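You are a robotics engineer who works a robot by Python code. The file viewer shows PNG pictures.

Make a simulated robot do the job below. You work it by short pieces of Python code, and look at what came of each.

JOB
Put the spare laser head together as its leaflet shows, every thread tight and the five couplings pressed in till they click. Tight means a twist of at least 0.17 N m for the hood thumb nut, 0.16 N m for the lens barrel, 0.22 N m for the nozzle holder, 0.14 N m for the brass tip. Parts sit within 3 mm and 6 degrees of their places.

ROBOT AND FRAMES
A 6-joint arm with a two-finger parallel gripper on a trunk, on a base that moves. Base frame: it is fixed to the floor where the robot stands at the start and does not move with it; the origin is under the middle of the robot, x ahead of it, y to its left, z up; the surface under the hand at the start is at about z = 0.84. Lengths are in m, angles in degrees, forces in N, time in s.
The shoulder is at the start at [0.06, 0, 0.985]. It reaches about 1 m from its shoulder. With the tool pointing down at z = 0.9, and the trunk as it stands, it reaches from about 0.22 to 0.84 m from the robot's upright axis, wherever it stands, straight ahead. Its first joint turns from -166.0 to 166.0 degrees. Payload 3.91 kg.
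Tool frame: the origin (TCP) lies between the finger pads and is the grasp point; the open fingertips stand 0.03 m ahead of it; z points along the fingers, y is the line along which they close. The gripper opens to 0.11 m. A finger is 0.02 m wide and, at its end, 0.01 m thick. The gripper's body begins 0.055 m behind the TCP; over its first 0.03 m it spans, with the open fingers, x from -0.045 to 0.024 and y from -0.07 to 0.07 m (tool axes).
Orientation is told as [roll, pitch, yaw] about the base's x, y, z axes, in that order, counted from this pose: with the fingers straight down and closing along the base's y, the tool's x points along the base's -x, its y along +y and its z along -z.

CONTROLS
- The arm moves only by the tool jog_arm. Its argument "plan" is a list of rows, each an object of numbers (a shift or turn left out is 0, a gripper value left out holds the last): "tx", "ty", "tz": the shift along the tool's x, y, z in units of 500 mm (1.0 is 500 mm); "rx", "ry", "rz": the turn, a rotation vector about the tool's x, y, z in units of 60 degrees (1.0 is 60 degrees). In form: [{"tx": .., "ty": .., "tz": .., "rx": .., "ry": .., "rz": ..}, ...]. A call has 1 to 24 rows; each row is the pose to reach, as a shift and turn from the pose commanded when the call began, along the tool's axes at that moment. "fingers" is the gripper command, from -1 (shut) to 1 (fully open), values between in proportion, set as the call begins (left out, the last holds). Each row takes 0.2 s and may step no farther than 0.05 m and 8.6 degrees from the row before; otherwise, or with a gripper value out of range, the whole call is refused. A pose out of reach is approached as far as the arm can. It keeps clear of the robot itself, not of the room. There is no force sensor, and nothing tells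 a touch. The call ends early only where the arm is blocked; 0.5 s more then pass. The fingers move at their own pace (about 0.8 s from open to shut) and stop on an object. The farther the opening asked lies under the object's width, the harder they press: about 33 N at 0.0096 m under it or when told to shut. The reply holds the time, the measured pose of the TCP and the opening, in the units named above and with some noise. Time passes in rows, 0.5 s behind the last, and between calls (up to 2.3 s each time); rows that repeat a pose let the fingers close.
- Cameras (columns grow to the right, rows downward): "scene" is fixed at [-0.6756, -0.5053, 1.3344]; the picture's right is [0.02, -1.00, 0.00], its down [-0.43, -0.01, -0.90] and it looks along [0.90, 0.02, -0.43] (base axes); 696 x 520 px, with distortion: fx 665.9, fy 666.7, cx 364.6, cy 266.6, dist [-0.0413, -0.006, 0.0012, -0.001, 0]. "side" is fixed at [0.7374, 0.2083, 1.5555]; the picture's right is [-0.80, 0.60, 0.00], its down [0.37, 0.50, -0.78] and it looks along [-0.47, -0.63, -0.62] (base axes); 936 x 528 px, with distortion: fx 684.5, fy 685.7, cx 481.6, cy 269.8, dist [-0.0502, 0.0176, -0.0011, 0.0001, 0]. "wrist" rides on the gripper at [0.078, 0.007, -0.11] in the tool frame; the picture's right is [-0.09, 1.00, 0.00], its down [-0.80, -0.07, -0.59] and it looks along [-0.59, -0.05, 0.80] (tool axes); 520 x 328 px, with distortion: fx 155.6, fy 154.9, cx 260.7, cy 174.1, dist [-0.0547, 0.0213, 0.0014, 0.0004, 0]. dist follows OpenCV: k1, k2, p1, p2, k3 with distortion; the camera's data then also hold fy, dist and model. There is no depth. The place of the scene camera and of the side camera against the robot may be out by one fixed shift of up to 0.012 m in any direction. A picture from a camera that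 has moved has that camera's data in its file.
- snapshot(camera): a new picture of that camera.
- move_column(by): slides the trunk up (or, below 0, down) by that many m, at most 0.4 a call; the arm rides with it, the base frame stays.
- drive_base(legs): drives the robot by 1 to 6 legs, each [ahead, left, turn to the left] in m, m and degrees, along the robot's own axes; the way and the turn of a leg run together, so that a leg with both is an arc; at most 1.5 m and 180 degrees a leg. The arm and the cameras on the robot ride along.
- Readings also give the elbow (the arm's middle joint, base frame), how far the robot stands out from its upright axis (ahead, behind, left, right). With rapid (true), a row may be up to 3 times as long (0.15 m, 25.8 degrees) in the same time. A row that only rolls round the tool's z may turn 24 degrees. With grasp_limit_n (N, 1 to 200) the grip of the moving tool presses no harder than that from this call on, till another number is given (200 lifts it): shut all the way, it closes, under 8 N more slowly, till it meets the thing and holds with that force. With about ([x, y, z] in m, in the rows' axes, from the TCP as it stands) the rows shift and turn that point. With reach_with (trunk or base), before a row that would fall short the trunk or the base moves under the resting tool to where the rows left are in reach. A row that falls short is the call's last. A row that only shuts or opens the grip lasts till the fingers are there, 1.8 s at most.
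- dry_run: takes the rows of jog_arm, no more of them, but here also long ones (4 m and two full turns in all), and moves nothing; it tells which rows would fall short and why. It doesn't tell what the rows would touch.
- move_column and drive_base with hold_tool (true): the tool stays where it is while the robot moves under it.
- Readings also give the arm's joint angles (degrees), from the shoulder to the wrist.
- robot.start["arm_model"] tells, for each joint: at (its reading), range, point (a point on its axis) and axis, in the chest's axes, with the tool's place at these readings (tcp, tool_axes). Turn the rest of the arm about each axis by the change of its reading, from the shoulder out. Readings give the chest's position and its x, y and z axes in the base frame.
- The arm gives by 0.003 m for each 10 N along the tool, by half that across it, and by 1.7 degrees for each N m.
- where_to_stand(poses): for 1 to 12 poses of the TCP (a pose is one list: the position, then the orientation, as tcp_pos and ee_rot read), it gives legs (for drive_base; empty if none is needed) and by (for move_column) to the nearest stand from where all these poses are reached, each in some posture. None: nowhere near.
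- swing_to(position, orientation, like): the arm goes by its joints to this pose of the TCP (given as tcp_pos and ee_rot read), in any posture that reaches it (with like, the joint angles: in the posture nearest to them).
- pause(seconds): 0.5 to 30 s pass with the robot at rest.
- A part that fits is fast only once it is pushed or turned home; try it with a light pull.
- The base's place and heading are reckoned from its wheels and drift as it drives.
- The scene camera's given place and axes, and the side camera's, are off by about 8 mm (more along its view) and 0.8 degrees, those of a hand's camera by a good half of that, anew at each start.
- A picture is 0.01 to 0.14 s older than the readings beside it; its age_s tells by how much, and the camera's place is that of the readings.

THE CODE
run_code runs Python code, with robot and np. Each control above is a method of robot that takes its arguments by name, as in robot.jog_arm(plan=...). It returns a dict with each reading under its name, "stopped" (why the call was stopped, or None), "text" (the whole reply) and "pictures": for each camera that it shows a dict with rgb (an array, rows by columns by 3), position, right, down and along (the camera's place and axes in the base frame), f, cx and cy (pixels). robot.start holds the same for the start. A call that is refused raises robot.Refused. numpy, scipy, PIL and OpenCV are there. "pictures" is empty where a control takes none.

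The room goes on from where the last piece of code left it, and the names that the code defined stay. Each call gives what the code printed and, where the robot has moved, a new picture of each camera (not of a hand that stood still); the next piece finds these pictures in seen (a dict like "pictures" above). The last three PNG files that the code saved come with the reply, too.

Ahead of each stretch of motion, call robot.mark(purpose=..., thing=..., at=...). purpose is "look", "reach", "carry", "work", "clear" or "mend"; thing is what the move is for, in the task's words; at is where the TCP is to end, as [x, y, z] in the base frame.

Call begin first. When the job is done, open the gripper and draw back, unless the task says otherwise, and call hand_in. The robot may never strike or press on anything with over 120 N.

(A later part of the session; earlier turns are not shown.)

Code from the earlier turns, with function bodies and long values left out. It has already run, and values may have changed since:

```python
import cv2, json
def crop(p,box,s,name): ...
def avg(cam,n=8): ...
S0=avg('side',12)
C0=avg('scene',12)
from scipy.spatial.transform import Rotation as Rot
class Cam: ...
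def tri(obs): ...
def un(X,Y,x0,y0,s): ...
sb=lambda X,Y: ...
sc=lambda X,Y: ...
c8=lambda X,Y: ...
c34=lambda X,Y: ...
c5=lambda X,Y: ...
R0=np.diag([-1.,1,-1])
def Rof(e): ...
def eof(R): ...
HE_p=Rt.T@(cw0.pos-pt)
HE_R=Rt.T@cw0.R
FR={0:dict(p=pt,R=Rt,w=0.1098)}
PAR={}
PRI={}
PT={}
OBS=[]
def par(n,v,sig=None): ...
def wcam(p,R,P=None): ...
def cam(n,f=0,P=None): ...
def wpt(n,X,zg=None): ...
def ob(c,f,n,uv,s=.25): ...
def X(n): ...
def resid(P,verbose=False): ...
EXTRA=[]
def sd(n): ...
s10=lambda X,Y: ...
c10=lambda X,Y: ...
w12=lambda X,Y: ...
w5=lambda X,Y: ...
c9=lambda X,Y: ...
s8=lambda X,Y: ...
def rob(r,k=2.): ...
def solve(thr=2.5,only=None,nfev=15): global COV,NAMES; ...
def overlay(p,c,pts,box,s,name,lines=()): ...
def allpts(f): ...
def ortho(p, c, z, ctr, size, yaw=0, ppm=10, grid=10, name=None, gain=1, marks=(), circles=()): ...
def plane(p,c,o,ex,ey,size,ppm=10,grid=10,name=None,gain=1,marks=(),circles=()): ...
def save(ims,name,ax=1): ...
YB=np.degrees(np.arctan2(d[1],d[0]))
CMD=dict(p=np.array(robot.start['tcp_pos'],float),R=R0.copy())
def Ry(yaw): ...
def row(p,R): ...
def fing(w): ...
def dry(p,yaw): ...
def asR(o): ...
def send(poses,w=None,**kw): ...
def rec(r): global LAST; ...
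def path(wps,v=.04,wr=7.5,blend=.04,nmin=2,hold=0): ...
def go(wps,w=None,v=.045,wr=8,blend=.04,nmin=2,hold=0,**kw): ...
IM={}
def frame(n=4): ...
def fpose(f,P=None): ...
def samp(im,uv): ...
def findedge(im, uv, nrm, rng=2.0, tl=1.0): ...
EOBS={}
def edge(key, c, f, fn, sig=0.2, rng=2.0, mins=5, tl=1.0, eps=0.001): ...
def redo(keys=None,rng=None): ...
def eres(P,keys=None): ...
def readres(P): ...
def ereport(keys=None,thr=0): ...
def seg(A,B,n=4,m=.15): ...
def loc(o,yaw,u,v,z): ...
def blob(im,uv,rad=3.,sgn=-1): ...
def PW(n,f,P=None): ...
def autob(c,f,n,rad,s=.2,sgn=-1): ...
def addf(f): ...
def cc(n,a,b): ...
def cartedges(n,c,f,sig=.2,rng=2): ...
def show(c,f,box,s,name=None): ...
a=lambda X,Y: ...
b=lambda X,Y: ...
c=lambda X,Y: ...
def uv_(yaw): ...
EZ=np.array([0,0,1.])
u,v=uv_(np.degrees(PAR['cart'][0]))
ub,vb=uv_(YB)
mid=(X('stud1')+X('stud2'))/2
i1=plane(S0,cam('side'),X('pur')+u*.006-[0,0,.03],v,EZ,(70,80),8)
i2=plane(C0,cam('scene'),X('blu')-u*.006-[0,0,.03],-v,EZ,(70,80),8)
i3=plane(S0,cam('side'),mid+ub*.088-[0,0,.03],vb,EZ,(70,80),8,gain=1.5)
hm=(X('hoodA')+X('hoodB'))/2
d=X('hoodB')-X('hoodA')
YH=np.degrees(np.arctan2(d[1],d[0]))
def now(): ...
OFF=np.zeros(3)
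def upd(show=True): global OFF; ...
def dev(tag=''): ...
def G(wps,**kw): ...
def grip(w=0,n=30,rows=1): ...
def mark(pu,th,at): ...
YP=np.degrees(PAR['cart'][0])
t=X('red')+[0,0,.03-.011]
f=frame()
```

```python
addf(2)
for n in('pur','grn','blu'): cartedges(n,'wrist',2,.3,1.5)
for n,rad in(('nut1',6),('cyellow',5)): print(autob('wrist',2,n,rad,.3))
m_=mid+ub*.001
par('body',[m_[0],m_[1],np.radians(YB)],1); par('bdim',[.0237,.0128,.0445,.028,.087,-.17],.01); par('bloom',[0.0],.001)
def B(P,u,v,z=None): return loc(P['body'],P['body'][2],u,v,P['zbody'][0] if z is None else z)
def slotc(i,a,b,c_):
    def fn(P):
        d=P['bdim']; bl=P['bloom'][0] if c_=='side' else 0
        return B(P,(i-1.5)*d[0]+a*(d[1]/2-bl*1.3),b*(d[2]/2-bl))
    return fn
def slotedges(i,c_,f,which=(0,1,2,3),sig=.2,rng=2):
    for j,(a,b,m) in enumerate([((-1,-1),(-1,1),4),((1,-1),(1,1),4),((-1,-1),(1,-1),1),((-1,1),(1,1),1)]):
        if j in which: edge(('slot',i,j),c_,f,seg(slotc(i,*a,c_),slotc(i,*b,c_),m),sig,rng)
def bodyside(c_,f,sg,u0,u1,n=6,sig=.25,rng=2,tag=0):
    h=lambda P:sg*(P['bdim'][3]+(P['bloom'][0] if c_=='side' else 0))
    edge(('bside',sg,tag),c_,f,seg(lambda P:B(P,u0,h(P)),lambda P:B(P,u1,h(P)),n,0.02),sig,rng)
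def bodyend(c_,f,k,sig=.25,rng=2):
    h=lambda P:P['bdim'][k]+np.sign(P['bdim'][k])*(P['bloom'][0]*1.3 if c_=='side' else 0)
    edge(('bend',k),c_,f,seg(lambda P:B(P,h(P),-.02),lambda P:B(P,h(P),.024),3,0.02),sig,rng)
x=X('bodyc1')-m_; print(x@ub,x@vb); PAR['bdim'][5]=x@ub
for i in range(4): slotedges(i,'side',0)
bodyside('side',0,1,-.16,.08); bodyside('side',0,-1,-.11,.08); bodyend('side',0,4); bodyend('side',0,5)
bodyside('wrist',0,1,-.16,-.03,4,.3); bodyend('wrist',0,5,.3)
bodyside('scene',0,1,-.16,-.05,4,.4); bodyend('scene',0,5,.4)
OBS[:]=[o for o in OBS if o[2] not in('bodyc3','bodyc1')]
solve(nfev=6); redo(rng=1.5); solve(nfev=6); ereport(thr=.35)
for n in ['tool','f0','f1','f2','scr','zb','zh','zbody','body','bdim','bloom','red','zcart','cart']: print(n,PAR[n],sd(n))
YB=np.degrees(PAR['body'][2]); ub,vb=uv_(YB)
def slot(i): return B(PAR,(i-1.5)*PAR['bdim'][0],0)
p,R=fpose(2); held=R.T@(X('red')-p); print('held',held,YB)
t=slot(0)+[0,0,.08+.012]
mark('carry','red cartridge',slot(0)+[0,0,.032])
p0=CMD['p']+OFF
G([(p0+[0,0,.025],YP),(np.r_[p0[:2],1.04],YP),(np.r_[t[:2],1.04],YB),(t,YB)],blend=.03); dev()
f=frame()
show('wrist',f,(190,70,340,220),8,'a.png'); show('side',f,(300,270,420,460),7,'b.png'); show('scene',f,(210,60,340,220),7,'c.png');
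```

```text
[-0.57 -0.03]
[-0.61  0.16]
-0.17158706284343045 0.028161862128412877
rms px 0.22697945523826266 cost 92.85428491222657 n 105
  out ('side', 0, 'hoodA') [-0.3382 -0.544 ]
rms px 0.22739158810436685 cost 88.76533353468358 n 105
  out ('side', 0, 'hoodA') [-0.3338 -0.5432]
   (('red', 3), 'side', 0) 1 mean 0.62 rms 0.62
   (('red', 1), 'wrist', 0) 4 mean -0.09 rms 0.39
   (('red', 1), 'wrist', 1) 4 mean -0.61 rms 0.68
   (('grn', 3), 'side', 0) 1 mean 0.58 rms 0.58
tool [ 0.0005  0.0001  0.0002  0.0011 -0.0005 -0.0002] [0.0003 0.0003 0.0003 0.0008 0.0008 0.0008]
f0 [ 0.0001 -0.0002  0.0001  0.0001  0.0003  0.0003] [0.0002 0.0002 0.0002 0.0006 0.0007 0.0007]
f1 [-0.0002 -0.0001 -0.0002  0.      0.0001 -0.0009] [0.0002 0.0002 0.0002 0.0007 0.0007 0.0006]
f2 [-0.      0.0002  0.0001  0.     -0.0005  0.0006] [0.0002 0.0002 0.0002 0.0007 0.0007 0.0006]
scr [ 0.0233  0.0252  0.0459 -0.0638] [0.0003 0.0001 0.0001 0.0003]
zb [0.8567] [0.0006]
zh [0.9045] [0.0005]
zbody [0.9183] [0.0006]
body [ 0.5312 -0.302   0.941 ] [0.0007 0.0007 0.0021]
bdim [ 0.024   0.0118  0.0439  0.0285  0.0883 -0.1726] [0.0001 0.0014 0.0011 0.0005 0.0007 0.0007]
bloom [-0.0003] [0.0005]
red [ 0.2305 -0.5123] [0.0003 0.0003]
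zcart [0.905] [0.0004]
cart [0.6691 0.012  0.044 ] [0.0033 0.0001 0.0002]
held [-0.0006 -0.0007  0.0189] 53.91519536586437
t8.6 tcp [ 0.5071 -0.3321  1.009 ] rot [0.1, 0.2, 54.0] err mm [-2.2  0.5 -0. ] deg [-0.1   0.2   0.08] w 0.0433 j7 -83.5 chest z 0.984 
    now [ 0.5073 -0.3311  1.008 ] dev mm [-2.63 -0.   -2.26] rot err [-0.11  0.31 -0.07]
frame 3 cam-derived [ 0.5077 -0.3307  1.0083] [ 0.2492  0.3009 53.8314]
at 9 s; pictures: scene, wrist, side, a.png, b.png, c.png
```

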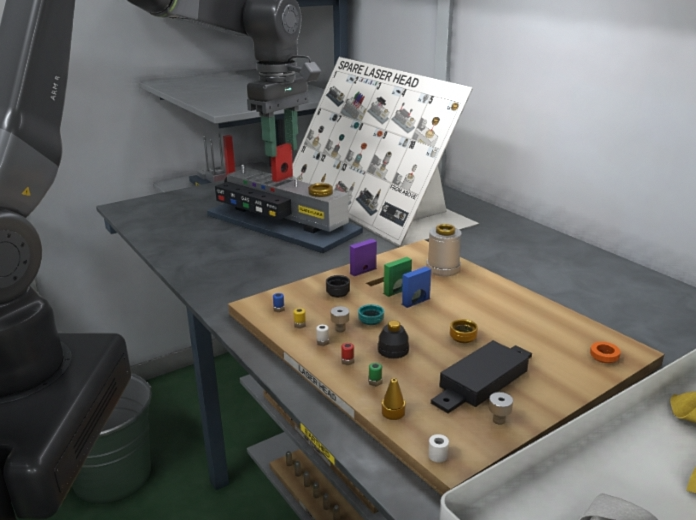

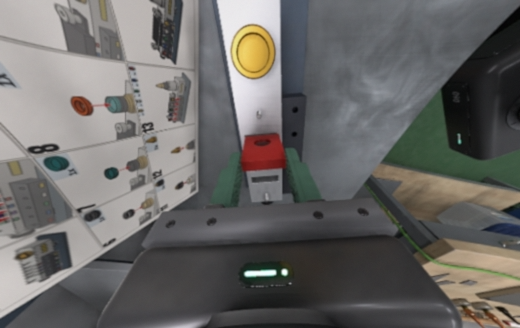

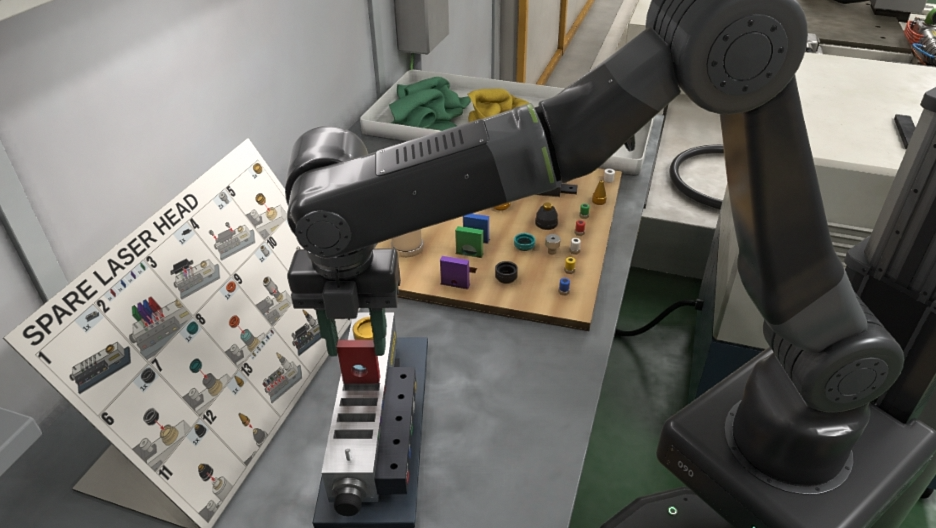

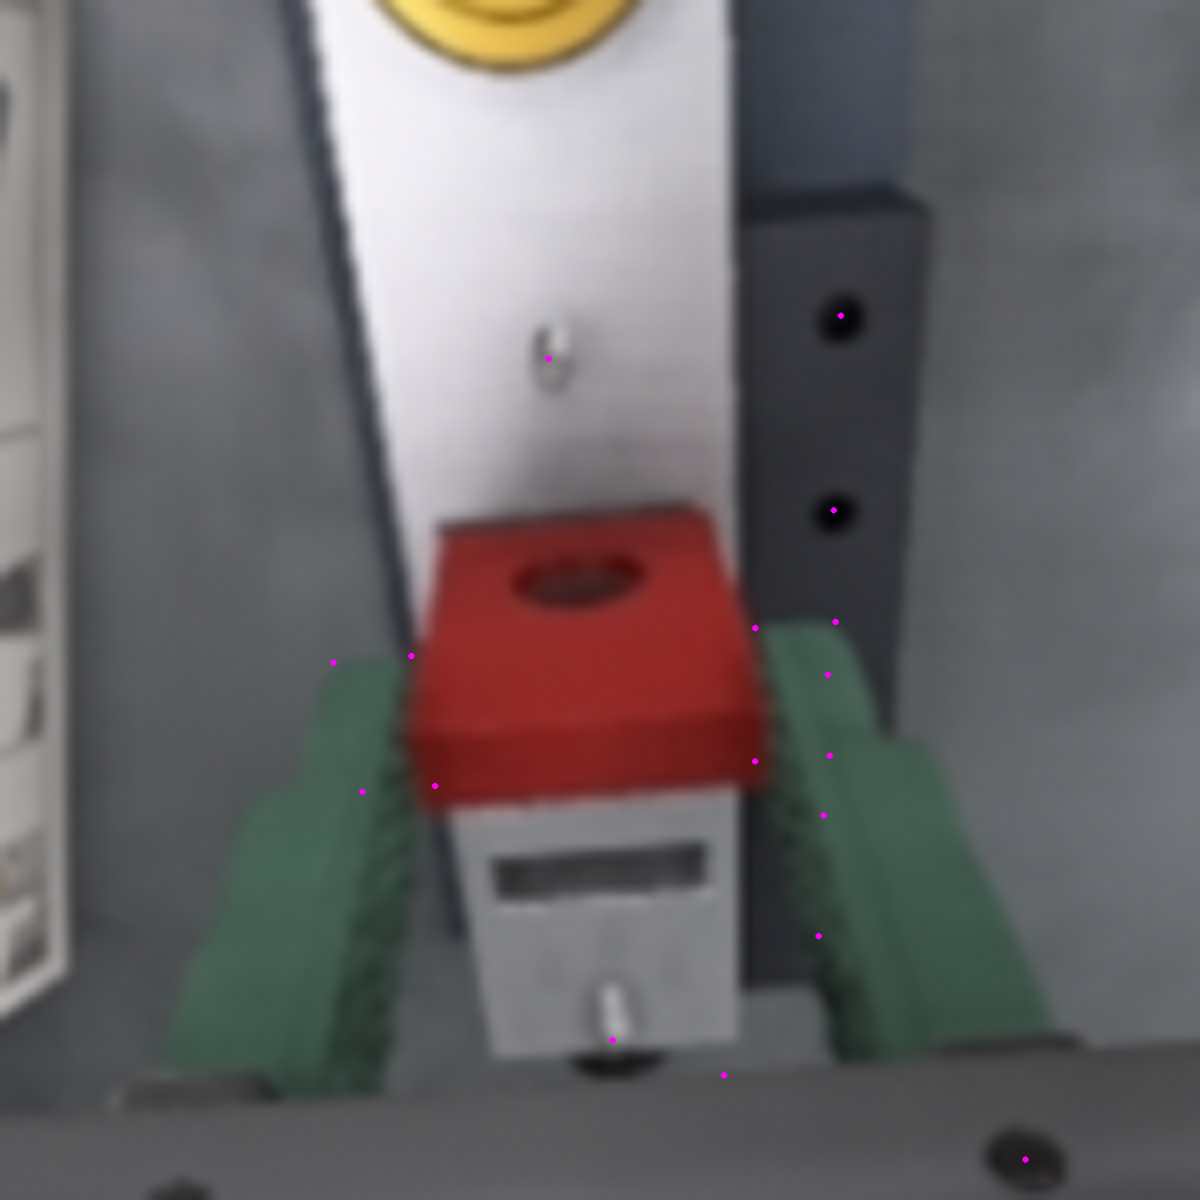

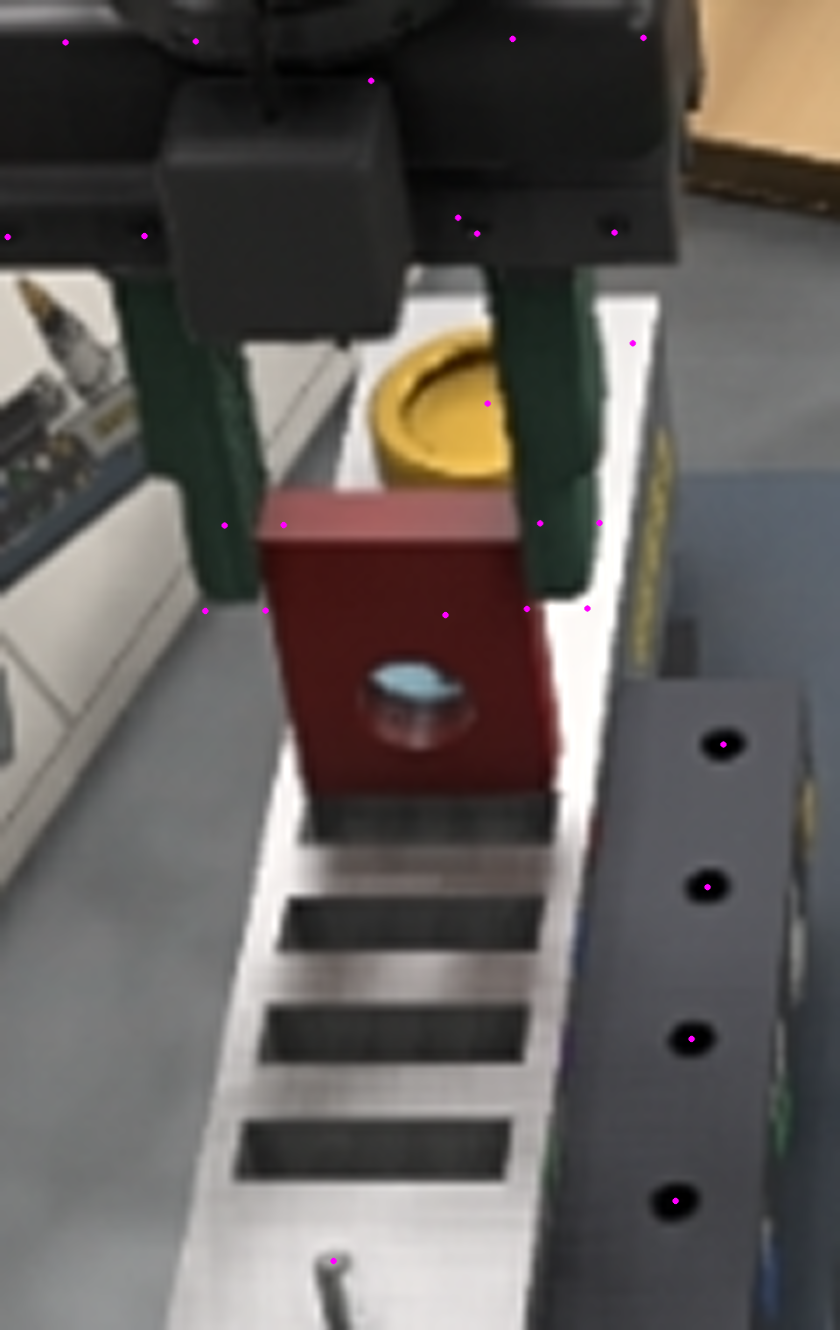

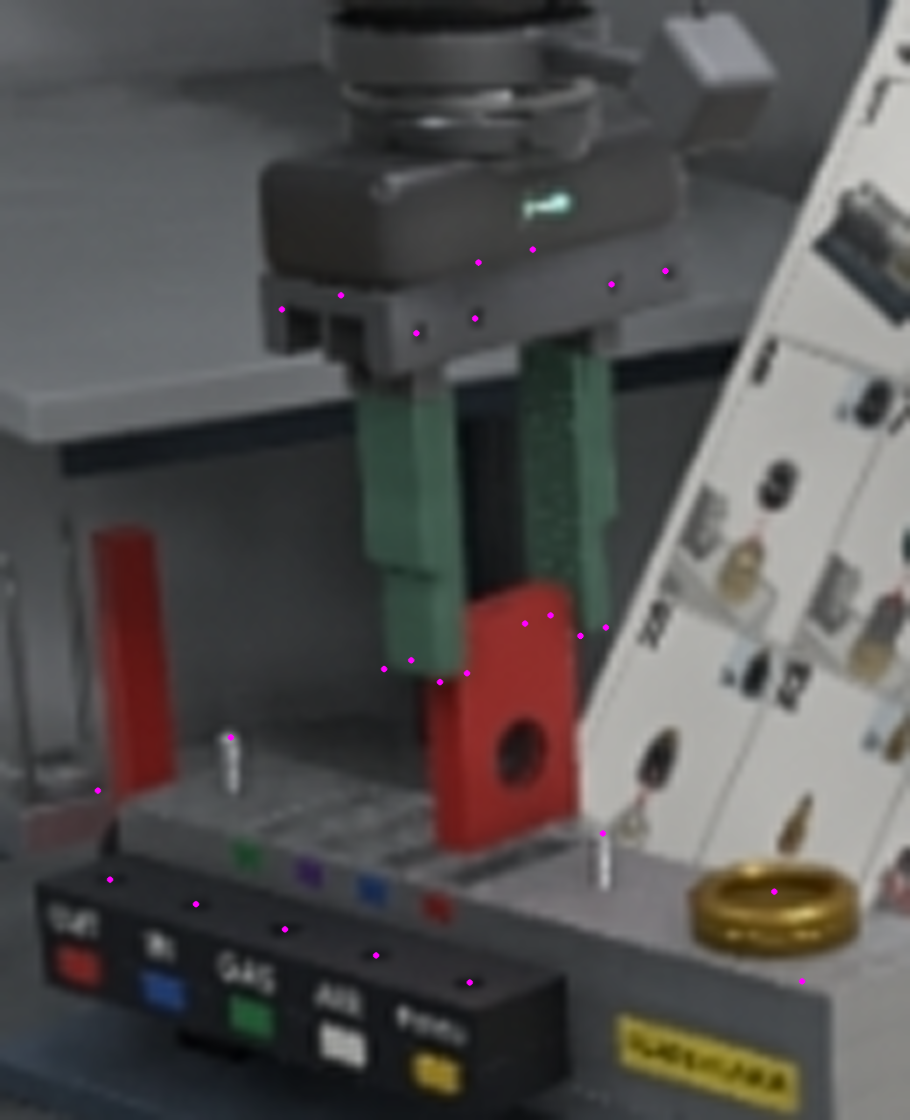

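```python
for n in('bodyc1','bodyc3'): PT.pop(n);PAR.pop(n);PRI.pop(n)
addf(3)
def slotedges(i,c_,f,which=(0,1,2,3),sig=.2,rng=2):
    cb='side' if (c_=='side' and f==0) else 'x'
    for j,(a,b,m) in enumerate([((-1,-1),(-1,1),4),((1,-1),(1,1),4),((-1,-1),(1,-1),1),((-1,1),(1,1),1)]):
        if j in which: edge(('slot',i,j),c_,f,seg(slotc(i,*a,cb),slotc(i,*b,cb),m),sig,rng)
def bodyside(c_,f,sg,u0,u1,n=6,sig=.25,rng=2,tag=0):
    h=lambda P:sg*(P['bdim'][3]+(P['bloom'][0] if (c_=='side' and f==0) else 0))
    edge(('bside',sg,tag),c_,f,seg(lambda P:B(P,u0,h(P)),lambda P:B(P,u1,h(P)),n,0.02),sig,rng)
PAR['bloom'][0]=.0003; PAR['bdim'][1:3]=[.013,.045]; PAR['bdim'][3]=.028
for i in(1,2,3): slotedges(i,'side',3)
slotedges(0,'side',3,(1,)); slotedges(3,'wrist',3,sig=.3)
bodyside('side',3,1,-.05,.08); bodyside('side',3,-1,-.03,.08)
bodyside('wrist',3,1,-.16,-.06,5,.3); bodyside('wrist',3,-1,-.16,-.06,5,.3)
bodyside('wrist',3,1,.03,.08,2,.3,tag=1); bodyside('wrist',3,-1,.03,.08,2,.3,tag=1); 
for n in('h_y','h_w'): print(autob('wrist',3,n,4.5,.15))
for n in('h_y','h_w','h_g','h_b','h_r'): print(autob('side',0,n,4.5,.12))
for n in('s+2','s+1','s-1','s-2'): print(n,autob('scene',3,n,1.8,.3))
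par('clen',[.061],.01)
def heldcart(f,init):
    n='hc%d'%f; par(n,np.r_[init,0,0,0],np.array([.002,.0004,.002,.005,.02,.005]))
    def cn(a,b,h):
        def fn(P):
            p,R=fpose(f,P); x=P[n]; return p+R@(x[:3]+cv2.Rodrigues(x[3:])[0]@np.array([a*P['cart'][1]/2,b*P['cart'][2]/2,h*P['clen'][0]]))
        return fn
    E=lambda c_,A,B_,k=4,sig=.25,m=.15: edge((n,A,B_),c_,f,seg(cn(*A),cn(*B_),k,m),sig,2)
    E('side',(1,-1,0),(1,1,0));E('side',(-1,-1,0),(-1,1,0));E('side',(-1,-1,1),(-1,1,1));E('side',(-1,-1,.25),(-1,-1,1));E('side',(1,1,.6),(1,1,1),2)
    E('wrist',(-1,-1,0),(-1,1,0),sig=.3);E('wrist',(1,-1,0),(1,1,0),sig=.4);E('wrist',(1,-1,.4),(1,-1,1),2,.3,.25);E('wrist',(1,1,.4),(1,1,1),2,.3,.25);E('wrist',(1,-1,1),(1,1,1),sig=.8)
    E('scene',(-1,1,.3),(-1,1,1),sig=.3);E('scene',(1,-1,.3),(1,-1,1),sig=.3);E('scene',(1,-1,1),(1,1,1),sig=.3)
    return cn
cn=heldcart(3,held*[1,0,1])
solve(nfev=5); redo(rng=1.5); solve(nfev=5); ereport(thr=.35)
for n in ['side','scene','wrist','tool','f0','f1','f2','f3','scr','zb','zh','zbody','body','bdim','bloom','hc3','clen']: print(n,PAR[n],sd(n))
def inbody(x): 
    u,v=uv_(np.degrees(PAR['body'][2])); d=x-B(PAR,0,0); return np.array([d@u,d@v,d[2]])*1e3
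print('bottom',inbody(cn(0,0,1)(PAR)),'top',inbody(cn(0,0,0)(PAR)),'slot',inbody(slot(0)),'ends',inbody(cn(0,1,1)(PAR)),inbody(cn(0,-1,1)(PAR)))
show('wrist',3,(210,100,320,210),8,'a.png'); show('side',3,(320,325,400,445),8,'b.png');
```

```text
[0.17 0.59]
[0.19 0.45]
[-0.04  0.07]
[ 0.07 -0.07]
[0.08 0.06]
[-0.07  0.18]
[0.01 0.1 ]
s+2 [ 0.57 -0.11]
s+1 [ 0.25 -0.08]
s-1 [ 0.49 -0.03]
s-2 [0.72 0.33]
rms px 0.22797828764793146 cost 132.65054586651257 n 111
  out ('side', 0, 'hoodA') [-0.3407 -0.5429]
rms px 0.22805904283354617 cost 133.07098268798168 n 111
  out ('side', 0, 'hoodA') [-0.3417 -0.5427]
   (('red', 3), 'side', 0) 1 mean 0.66 rms 0.66
   (('red', 1), 'wrist', 0) 4 mean -0.12 rms 0.40
   (('red', 1), 'wrist', 1) 4 mean -0.64 rms 0.71
   (('grn', 3), 'side', 0) 1 mean 0.62 rms 0.62
   (('blu', 3), 'side', 0) 1 mean 0.38 rms 0.38
   (('slot', 3, 2), 'wrist', 3) 1 mean 0.36 rms 0.36
   (('slot', 3, 3), 'wrist', 3) 1 mean -0.49 rms 0.49
   (('hc3', (1, -1, 0), (1, 1, 0)), 'wrist', 3) 4 mean -0.58 rms 0.59
   (('hc3', (1, 1, 0.4), (1, 1, 1)), 'wrist', 3) 2 mean 0.03 rms 0.55
   (('hc3', (1, -1, 1), (1, 1, 1)), 'wrist', 3) 4 mean 1.10 rms 1.10
   (('hc3', (1, -1, 0.3), (1, -1, 1)), 'scene', 3) 4 mean 0.21 rms 0.56
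side [-0.007   0.0041 -0.0104  0.0064 -0.004  -0.0032] [0.0009 0.001  0.001  0.0008 0.0011 0.0011]
scene [-0.0079  0.0048 -0.0071 -0.0081  0.0093  0.0032] [0.0011 0.0011 0.001  0.0009 0.001  0.0008]
wrist [ 0.0047 -0.0042  0.0013 -0.0006  0.0111  0.0052] [0.0003 0.0001 0.0003 0.0011 0.0011 0.001 ]
tool [ 0.0008  0.      0.      0.0014 -0.0008 -0.0009] [0.0003 0.0003 0.0003 0.0007 0.0007 0.0007]
f0 [ 0.0001 -0.0002  0.0001  0.0002  0.0005 -0.0001] [0.0002 0.0002 0.0002 0.0006 0.0007 0.0006]
f1 [-0.0001 -0.0001 -0.0003 -0.      0.0002 -0.0011] [0.0002 0.0002 0.0002 0.0006 0.0006 0.0006]
f2 [ 0.0001  0.0003 -0.      0.0001 -0.0004  0.0004] [0.0002 0.0002 0.0002 0.0007 0.0007 0.0006]
f3 [-0.0001 -0.0003  0.0002  0.0002 -0.0004  0.0009] [0.0002 0.0003 0.0002 0.0007 0.0007 0.0007]
scr [ 0.0234  0.0252  0.0459 -0.0639] [0.0002 0.0001 0.0001 0.0003]
zb [0.8569] [0.0005]
zh [0.9047] [0.0005]
zbody [0.9182] [0.0005]
body [ 0.531  -0.3019  0.9416] [0.0004 0.0004 0.0013]
bdim [ 0.024   0.0127  0.0445  0.0282  0.088  -0.1723] [0.     0.0001 0.0002 0.0001 0.0002 0.0003]
bloom [0.] [0.]
hc3 [-0.0003 -0.      0.0184  0.0038  0.0044 -0.0007] [0.0002 0.0002 0.0004 0.0037 0.0043 0.0042]
clen [0.0618] [0.0003]
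bottom [-38.319    1.7434   9.9441] top [-37.8024   1.8127  71.774 ] slot [-36.0709  -0.       0.    ] ends [-38.3265  23.6861   9.9196] [-38.3114 -20.1993   9.9686]
at 9 s; pictures: a.png, b.png
```

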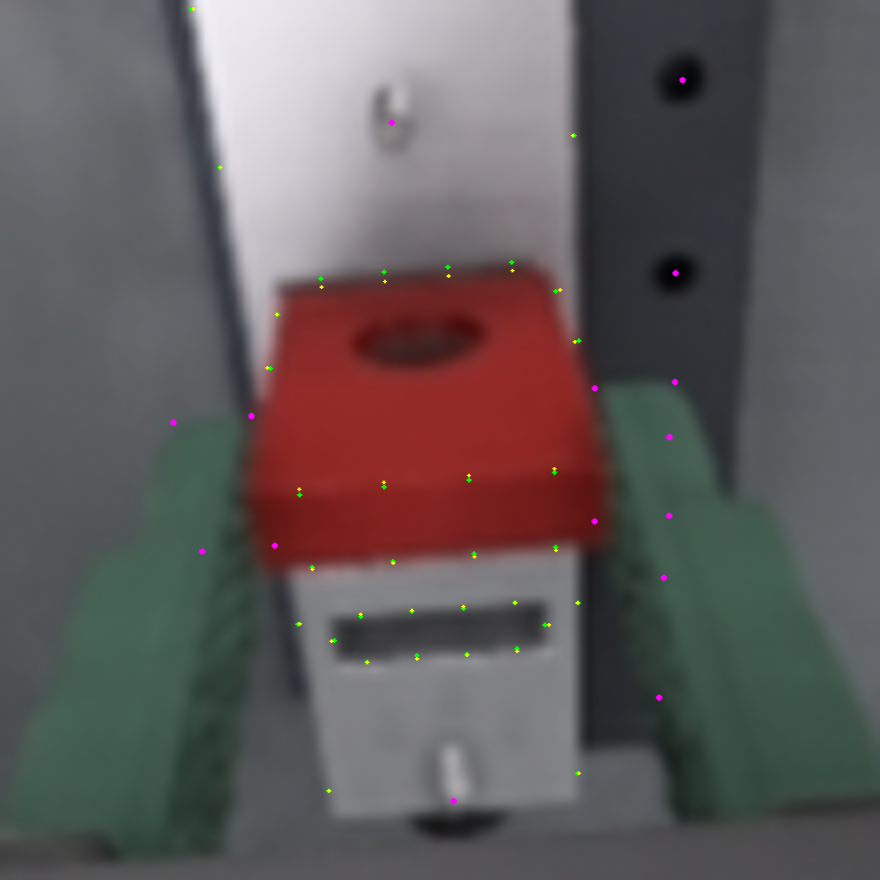

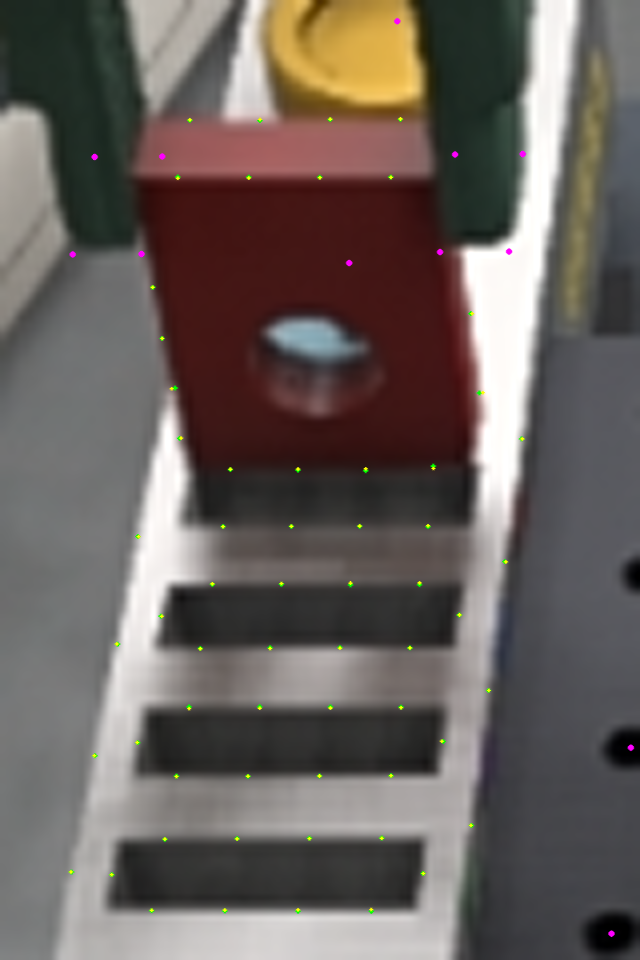

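```python
def carry_to(b,Ro,bs,Rs):
    # rigid move that takes object pose (b,Ro) to (bs,Rs), applied to the commanded pose
    D=Rs@Ro.T; p,R=now(); pn=bs+D@(p-b)
    return CMD['p']+(pn-p),D@CMD['R']
def cartpose(f):
    p,R=fpose(f); x=PAR['hc%d'%f]; Ro=R@cv2.Rodrigues(x[3:])[0]
    return p+R@x[:3]+Ro[:,2]*PAR['clen'][0],Ro
YB=np.degrees(PAR['body'][2]); ub,vb=uv_(YB)
b,Ro=cartpose(3)
pc,Rc=carry_to(b,Ro,slot(0)+[0,0,.002],Ry(YB))
pa,_=now(); p_before=CMD['p'].copy()
go([(pc,Rc)],v=.005); print('moved',(now()[0]-pa)*1e3,'asked',(pc-p_before)*1e3); upd()
f=frame(); addf(f)
def bodyobs(f,i):
    for k in range(i+1,4): slotedges(k,'side',f,rng=1.5)
    bodyside('wrist',f,1,-.13,-.06+.024*i,5,.3,1.5); bodyside('wrist',f,-1,-.13,-.06+.024*i,5,.3,1.5)
    for n in('h_y','h_w'): autob('wrist',f,n,5,.15)
bodyobs(f,0)
cn=heldcart(f,PAR['hc3'][:3]); PAR['hc%d'%f][:]=PAR['hc3']
EOBS.pop((('hc%d'%f,(1,-1,1),(1,1,1)),'wrist',f)); EOBS.pop((('hc3',(1,-1,1),(1,1,1)),'wrist',3))
solve(only=['f%d'%f,'hc%d'%f],nfev=5); print(PAR['f%d'%f],PAR['hc%d'%f])
print('bottom',inbody(cn(0,0,1)(PAR)),'top',inbody(cn(0,0,0)(PAR)),'slot',inbody(slot(0)),'ends',inbody(cn(0,1,1)(PAR)),inbody(cn(0,-1,1)(PAR)))
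save([show('wrist',f,(220,110,310,200),9), show('side',f,(320,330,400,420),9)],'a.png')
```

```text
t9.4 tcp [ 0.5107 -0.3313  1.0017] rot [0.1, -0.5, 53.8] err mm [-1.   1.1  0.6] deg [ 0.04  0.02 -0.1 ] w 0.0433 j7 -83.8 chest z 0.984 
moved [ 2.6231  1.3836 -6.5907] asked [ 2.4113  0.1981 -7.9422]
   now [ 0.5099 -0.33    1.0017] off mm [-1.82  2.44  0.6 ] rot err [ 0.19 -0.   -0.03]
frame 4 cam-derived [ 0.5104 -0.3294  1.0017] [ 0.2575 -0.5882 53.813 ]
rms px 0.22615311852249217 cost 203.39462870281557 n 113
  out ('side', 0, 'hoodA') [-0.3417 -0.5427]
[-0.0001 -0.0014 -0.0005 -0.0012  0.0001 -0.0001] [-0.0006 -0.0003  0.0185 -0.0002  0.0046 -0.0024]
bottom [-35.1011  -0.2208   2.5678] top [-35.4403  -0.3855  64.3988] slot [-36.0709  -0.       0.    ] ends [-35.1203  21.7219   2.6262] [-35.0819 -22.1634   2.5094]
at 9 s; pictures: scene, wrist, side, a.png
```

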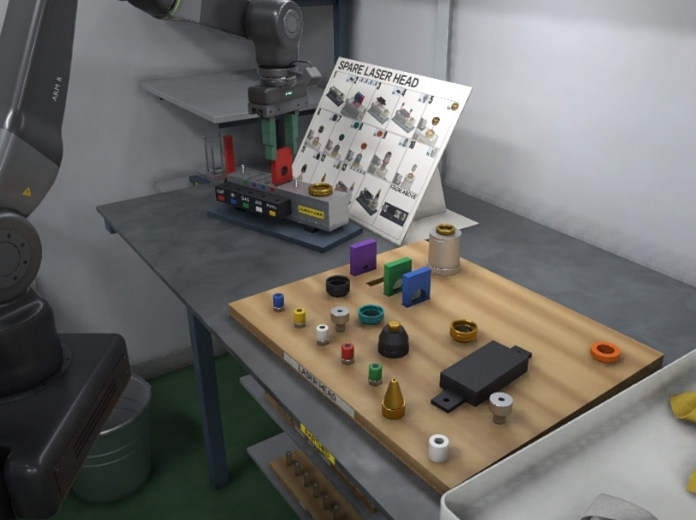

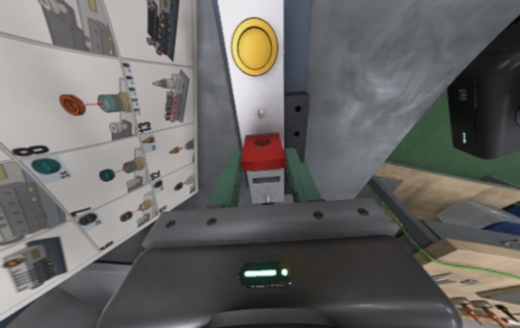

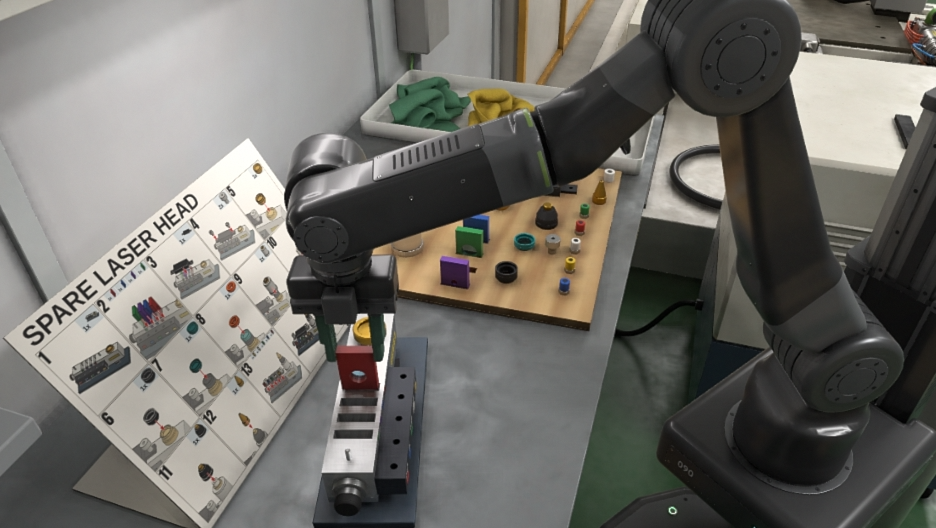

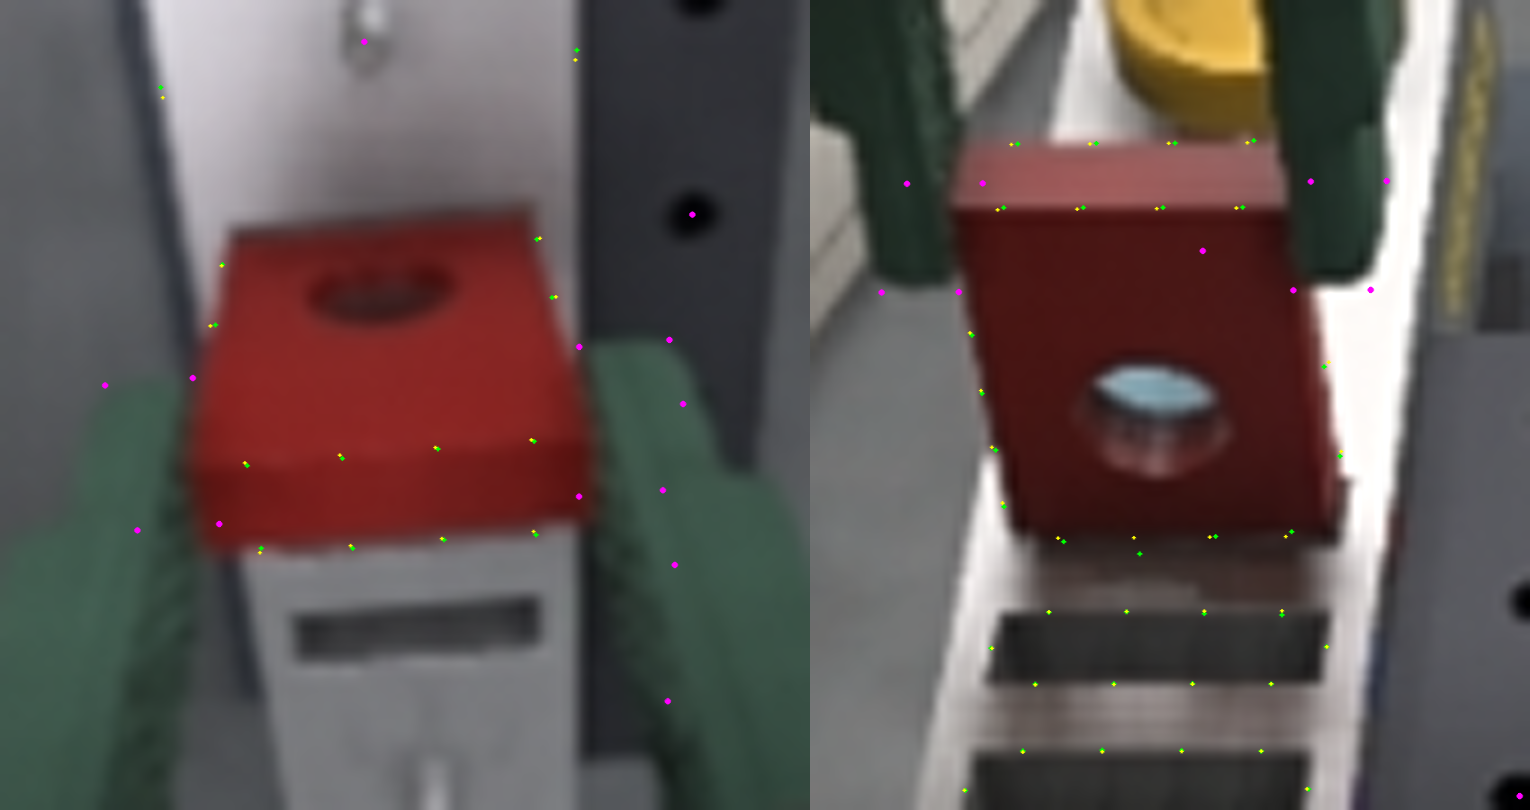

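```python
def addf(f): par('f%d'%f,np.zeros(6),np.array([.0007]*3+[.0012]*3))
for k in range(5): PRI['f%d'%k]=(np.zeros(6),np.array([.0007]*3+[.0012]*3))
def readres(P):
    o=[]
    for f in FR:
        if 'f%d'%f in PAR:
            p,R=fpose(f,P); o+=list((p-FR[f]['rp'])/.0006)+list(cv2.Rodrigues(R@FR[f]['rR'].T)[0].ravel()/.0015)
    return np.array(o)
EXTRA[1]=readres
EOBS.pop((('hc4',(-1,-1,1),(-1,1,1)),'side',4))
EXTRA.append(lambda P:(P['hc4']-P['hc3'])/np.array([5e-5]*3+[1e-3]*3))
redo(lambda k:k[2]==4)
import time; t0=time.time(); solve(nfev=5); print(time.time()-t0); ereport(thr=.4)
for n in ['side','scene','wrist','tool','f0','f1','f2','f3','f4','scr','zb','zh','zbody','body','bdim','hc3','hc4','clen']: print(n,PAR[n],sd(n))
FR[0]['cp']=np.array(robot.start['tcp_pos']);FR[0]['cR']=R0
def offs(fs):
    for k in fs:
        p,R=fpose(k); print(k,'true-cmd',np.round((p-FR[k]['cp'])*1e3,2),'true-read',np.round((p-FR[k]['rp'])*1e3,2),'rot',np.round(Rot.from_matrix(R@FR[k]['cR'].T).as_rotvec(degrees=True),2))
offs(range(5))
print('bottom',inbody(cn(0,0,1)(PAR)),'top',inbody(cn(0,0,0)(PAR)),'slot',inbody(slot(0)),'ends',inbody(cn(0,1,1)(PAR)),inbody(cn(0,-1,1)(PAR)))
```

```text
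rms px 0.2276190490966011 cost 172.26315708603244 n 113
  out ('side', 0, 'hoodA') [-0.3133 -0.5433]
19.73790144920349
   (('red', 3), 'side', 0) 1 mean 0.70 rms 0.70
   (('red', 1), 'wrist', 0) 4 mean -0.13 rms 0.40
   (('red', 1), 'wrist', 1) 4 mean -0.63 rms 0.70
   (('grn', 3), 'side', 0) 1 mean 0.65 rms 0.65
   (('blu', 3), 'side', 0) 1 mean 0.41 rms 0.41
   (('slot', 3, 3), 'wrist', 3) 1 mean -0.44 rms 0.44
   (('hc3', (-1, -1, 0), (-1, 1, 0)), 'wrist', 3) 4 mean 0.54 rms 0.54
   (('hc3', (1, 1, 0.4), (1, 1, 1)), 'wrist', 3) 2 mean -0.16 rms 0.60
   (('hc3', (1, -1, 0.3), (1, -1, 1)), 'scene', 3) 4 mean 0.24 rms 0.58
   (('hc3', (1, -1, 1), (1, 1, 1)), 'scene', 3) 4 mean -0.41 rms 0.42
   (('hc4', (-1, -1, 0), (-1, 1, 0)), 'wrist', 4) 4 mean -0.15 rms 0.40
   (('hc4', (1, -1, 0.4), (1, -1, 1)), 'wrist', 4) 2 mean 0.67 rms 1.08
   (('hc4', (1, -1, 1), (1, 1, 1)), 'scene', 4) 4 mean 0.86 rms 0.87
side [-0.0063  0.0044 -0.0098  0.0063 -0.0035 -0.0035] [0.0011 0.0012 0.0011 0.0008 0.0013 0.0012]
scene [-0.0084  0.0045 -0.0072 -0.0076  0.0091  0.0036] [0.0014 0.0013 0.0011 0.0009 0.0012 0.0009]
wrist [ 0.0048 -0.0042  0.0013 -0.0013  0.0119  0.0052] [0.0003 0.0002 0.0003 0.0012 0.0012 0.0011]
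tool [ 0.0009 -0.0002  0.      0.0016 -0.0004 -0.0006] [0.0004 0.0004 0.0004 0.0008 0.0008 0.0008]
f0 [ 0.0001 -0.      0.0003  0.0003  0.0006 -0.    ] [0.0004 0.0004 0.0004 0.0008 0.0009 0.0008]
f1 [-0.0001  0.0001 -0.0002  0.0003  0.0001 -0.0014] [0.0004 0.0004 0.0003 0.0009 0.0009 0.0008]
f2 [ 0.0001  0.0006 -0.0001  0.0003 -0.0005  0.0007] [0.0004 0.0004 0.0004 0.001  0.0009 0.0008]
f3 [-0.     -0.      0.0006  0.0004 -0.0007  0.0011] [0.0004 0.0004 0.0003 0.0009 0.0009 0.0009]
f4 [ 0.     -0.0012 -0.0006 -0.0008  0.0001 -0.0003] [0.0004 0.0004 0.0004 0.001  0.001  0.0009]
scr [ 0.0235  0.0252  0.046  -0.064 ] [0.0002 0.0001 0.0001 0.0003]
zb [0.857] [0.0006]
zh [0.9049] [0.0005]
zbody [0.9185] [0.0005]
body [ 0.5314 -0.3017  0.9415] [0.0004 0.0004 0.0014]
bdim [ 0.0241  0.0127  0.0446  0.0282  0.088  -0.1724] [0.     0.0001 0.0001 0.0001 0.0002 0.0003]
hc3 [-0.0006 -0.0002  0.0184  0.0018  0.0079 -0.    ] [0.0002 0.0002 0.0004 0.0027 0.0039 0.0031]
hc4 [-0.0006 -0.0002  0.0183  0.0018  0.008  -0.    ] [0.0002 0.0002 0.0004 0.0027 0.0039 0.0031]
clen [0.0625] [0.0003]
0 true-cmd [-0.72 -0.26  0.31] true-read [-0.72 -0.26  0.31] rot [0.03 0.01 0.04]
1 true-cmd [0.32 1.1  1.18] true-read [ 0.5  -0.32  0.08] rot [ 0.18  0.08 -0.01]
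2 true-cmd [-0.33  1.23  0.96] true-read [0.52 0.43 0.42] rot [0.15 0.22 0.08]
3 true-cmd [-1.9   1.04 -0.17] true-read [ 0.31  0.53 -0.16] rot [-0.11  0.25  0.01]
4 true-cmd [-1.66  1.07  0.  ] true-read [-0.63 -0.05 -0.62] rot [ 0.12  0.01 -0.06]
bottom [-35.6234  -0.3857   1.7344] top [-35.7496  -0.4259  64.2535] slot [-36.0875  -0.       0.    ] ends [-35.5837  21.5121   1.7485] [-35.663  -22.2834   1.7202]
at 9 s; pictures: none, as the robot has not moved
```

```python
def rel(d,**kw): return go([(CMD['p']+np.array(d),CMD['R'])],**kw)
def setoff(f):
    global OFF
    OFF=fpose(f)[0]-FR[f]['cp']; print('OFF',OFF*1e3)
def dev(tag=''):
    p=(now()[0]+np.array(LAST['tcp_pos']))/2; d=(p-CMD['p']-OFF)*1e3
    print('   %s dev mm'%tag,np.round(d,2)); return d
setoff(4)
mark('carry','red cartridge',slot(0)+[0,0,.032])
c0=CMD['p']-ub*.00045+vb*.0004
send([(c0-[0,0,.0005],CMD['R']),(c0-[0,0,.003],CMD['R']),(c0-[0,0,.007],CMD['R'])]); d=dev()
if d[2]<2:
    go([(c0-[0,0,.0642-.0135],CMD['R'])],v=.014); dev()
f=frame(2)
save([show('wrist',f,(220,110,310,200),9), show('side',f,(320,350,400,440),9)],'a.png')
```

```text
OFF [-1.6559  1.0717  0.0048]
t10.4 tcp [ 0.5096 -0.3309  0.9938] rot [0.2, -0.4, 54.0] err mm [-1.5  1.6 -0.3] deg [0.02 0.16 0.11] w 0.0433 j7 -83.8 chest z 0.9839 
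    dev mm [ 0.67  0.32 -0.65]
t11.7 tcp [ 0.5095 -0.3312  0.9534] rot [0.2, -0.4, 54.0] err mm [-1.6  1.3  3. ] deg [0.02 0.16 0.11] w 0.0433 j7 -83.9 chest z 0.9841 
    dev mm [ 0.34 -0.41  2.79]
frame 5 cam-derived [ 0.5105 -0.3318  0.9529] [ 0.2156 -0.4727 53.8455]
at 12 s; pictures: scene, wrist, side, a.png
```

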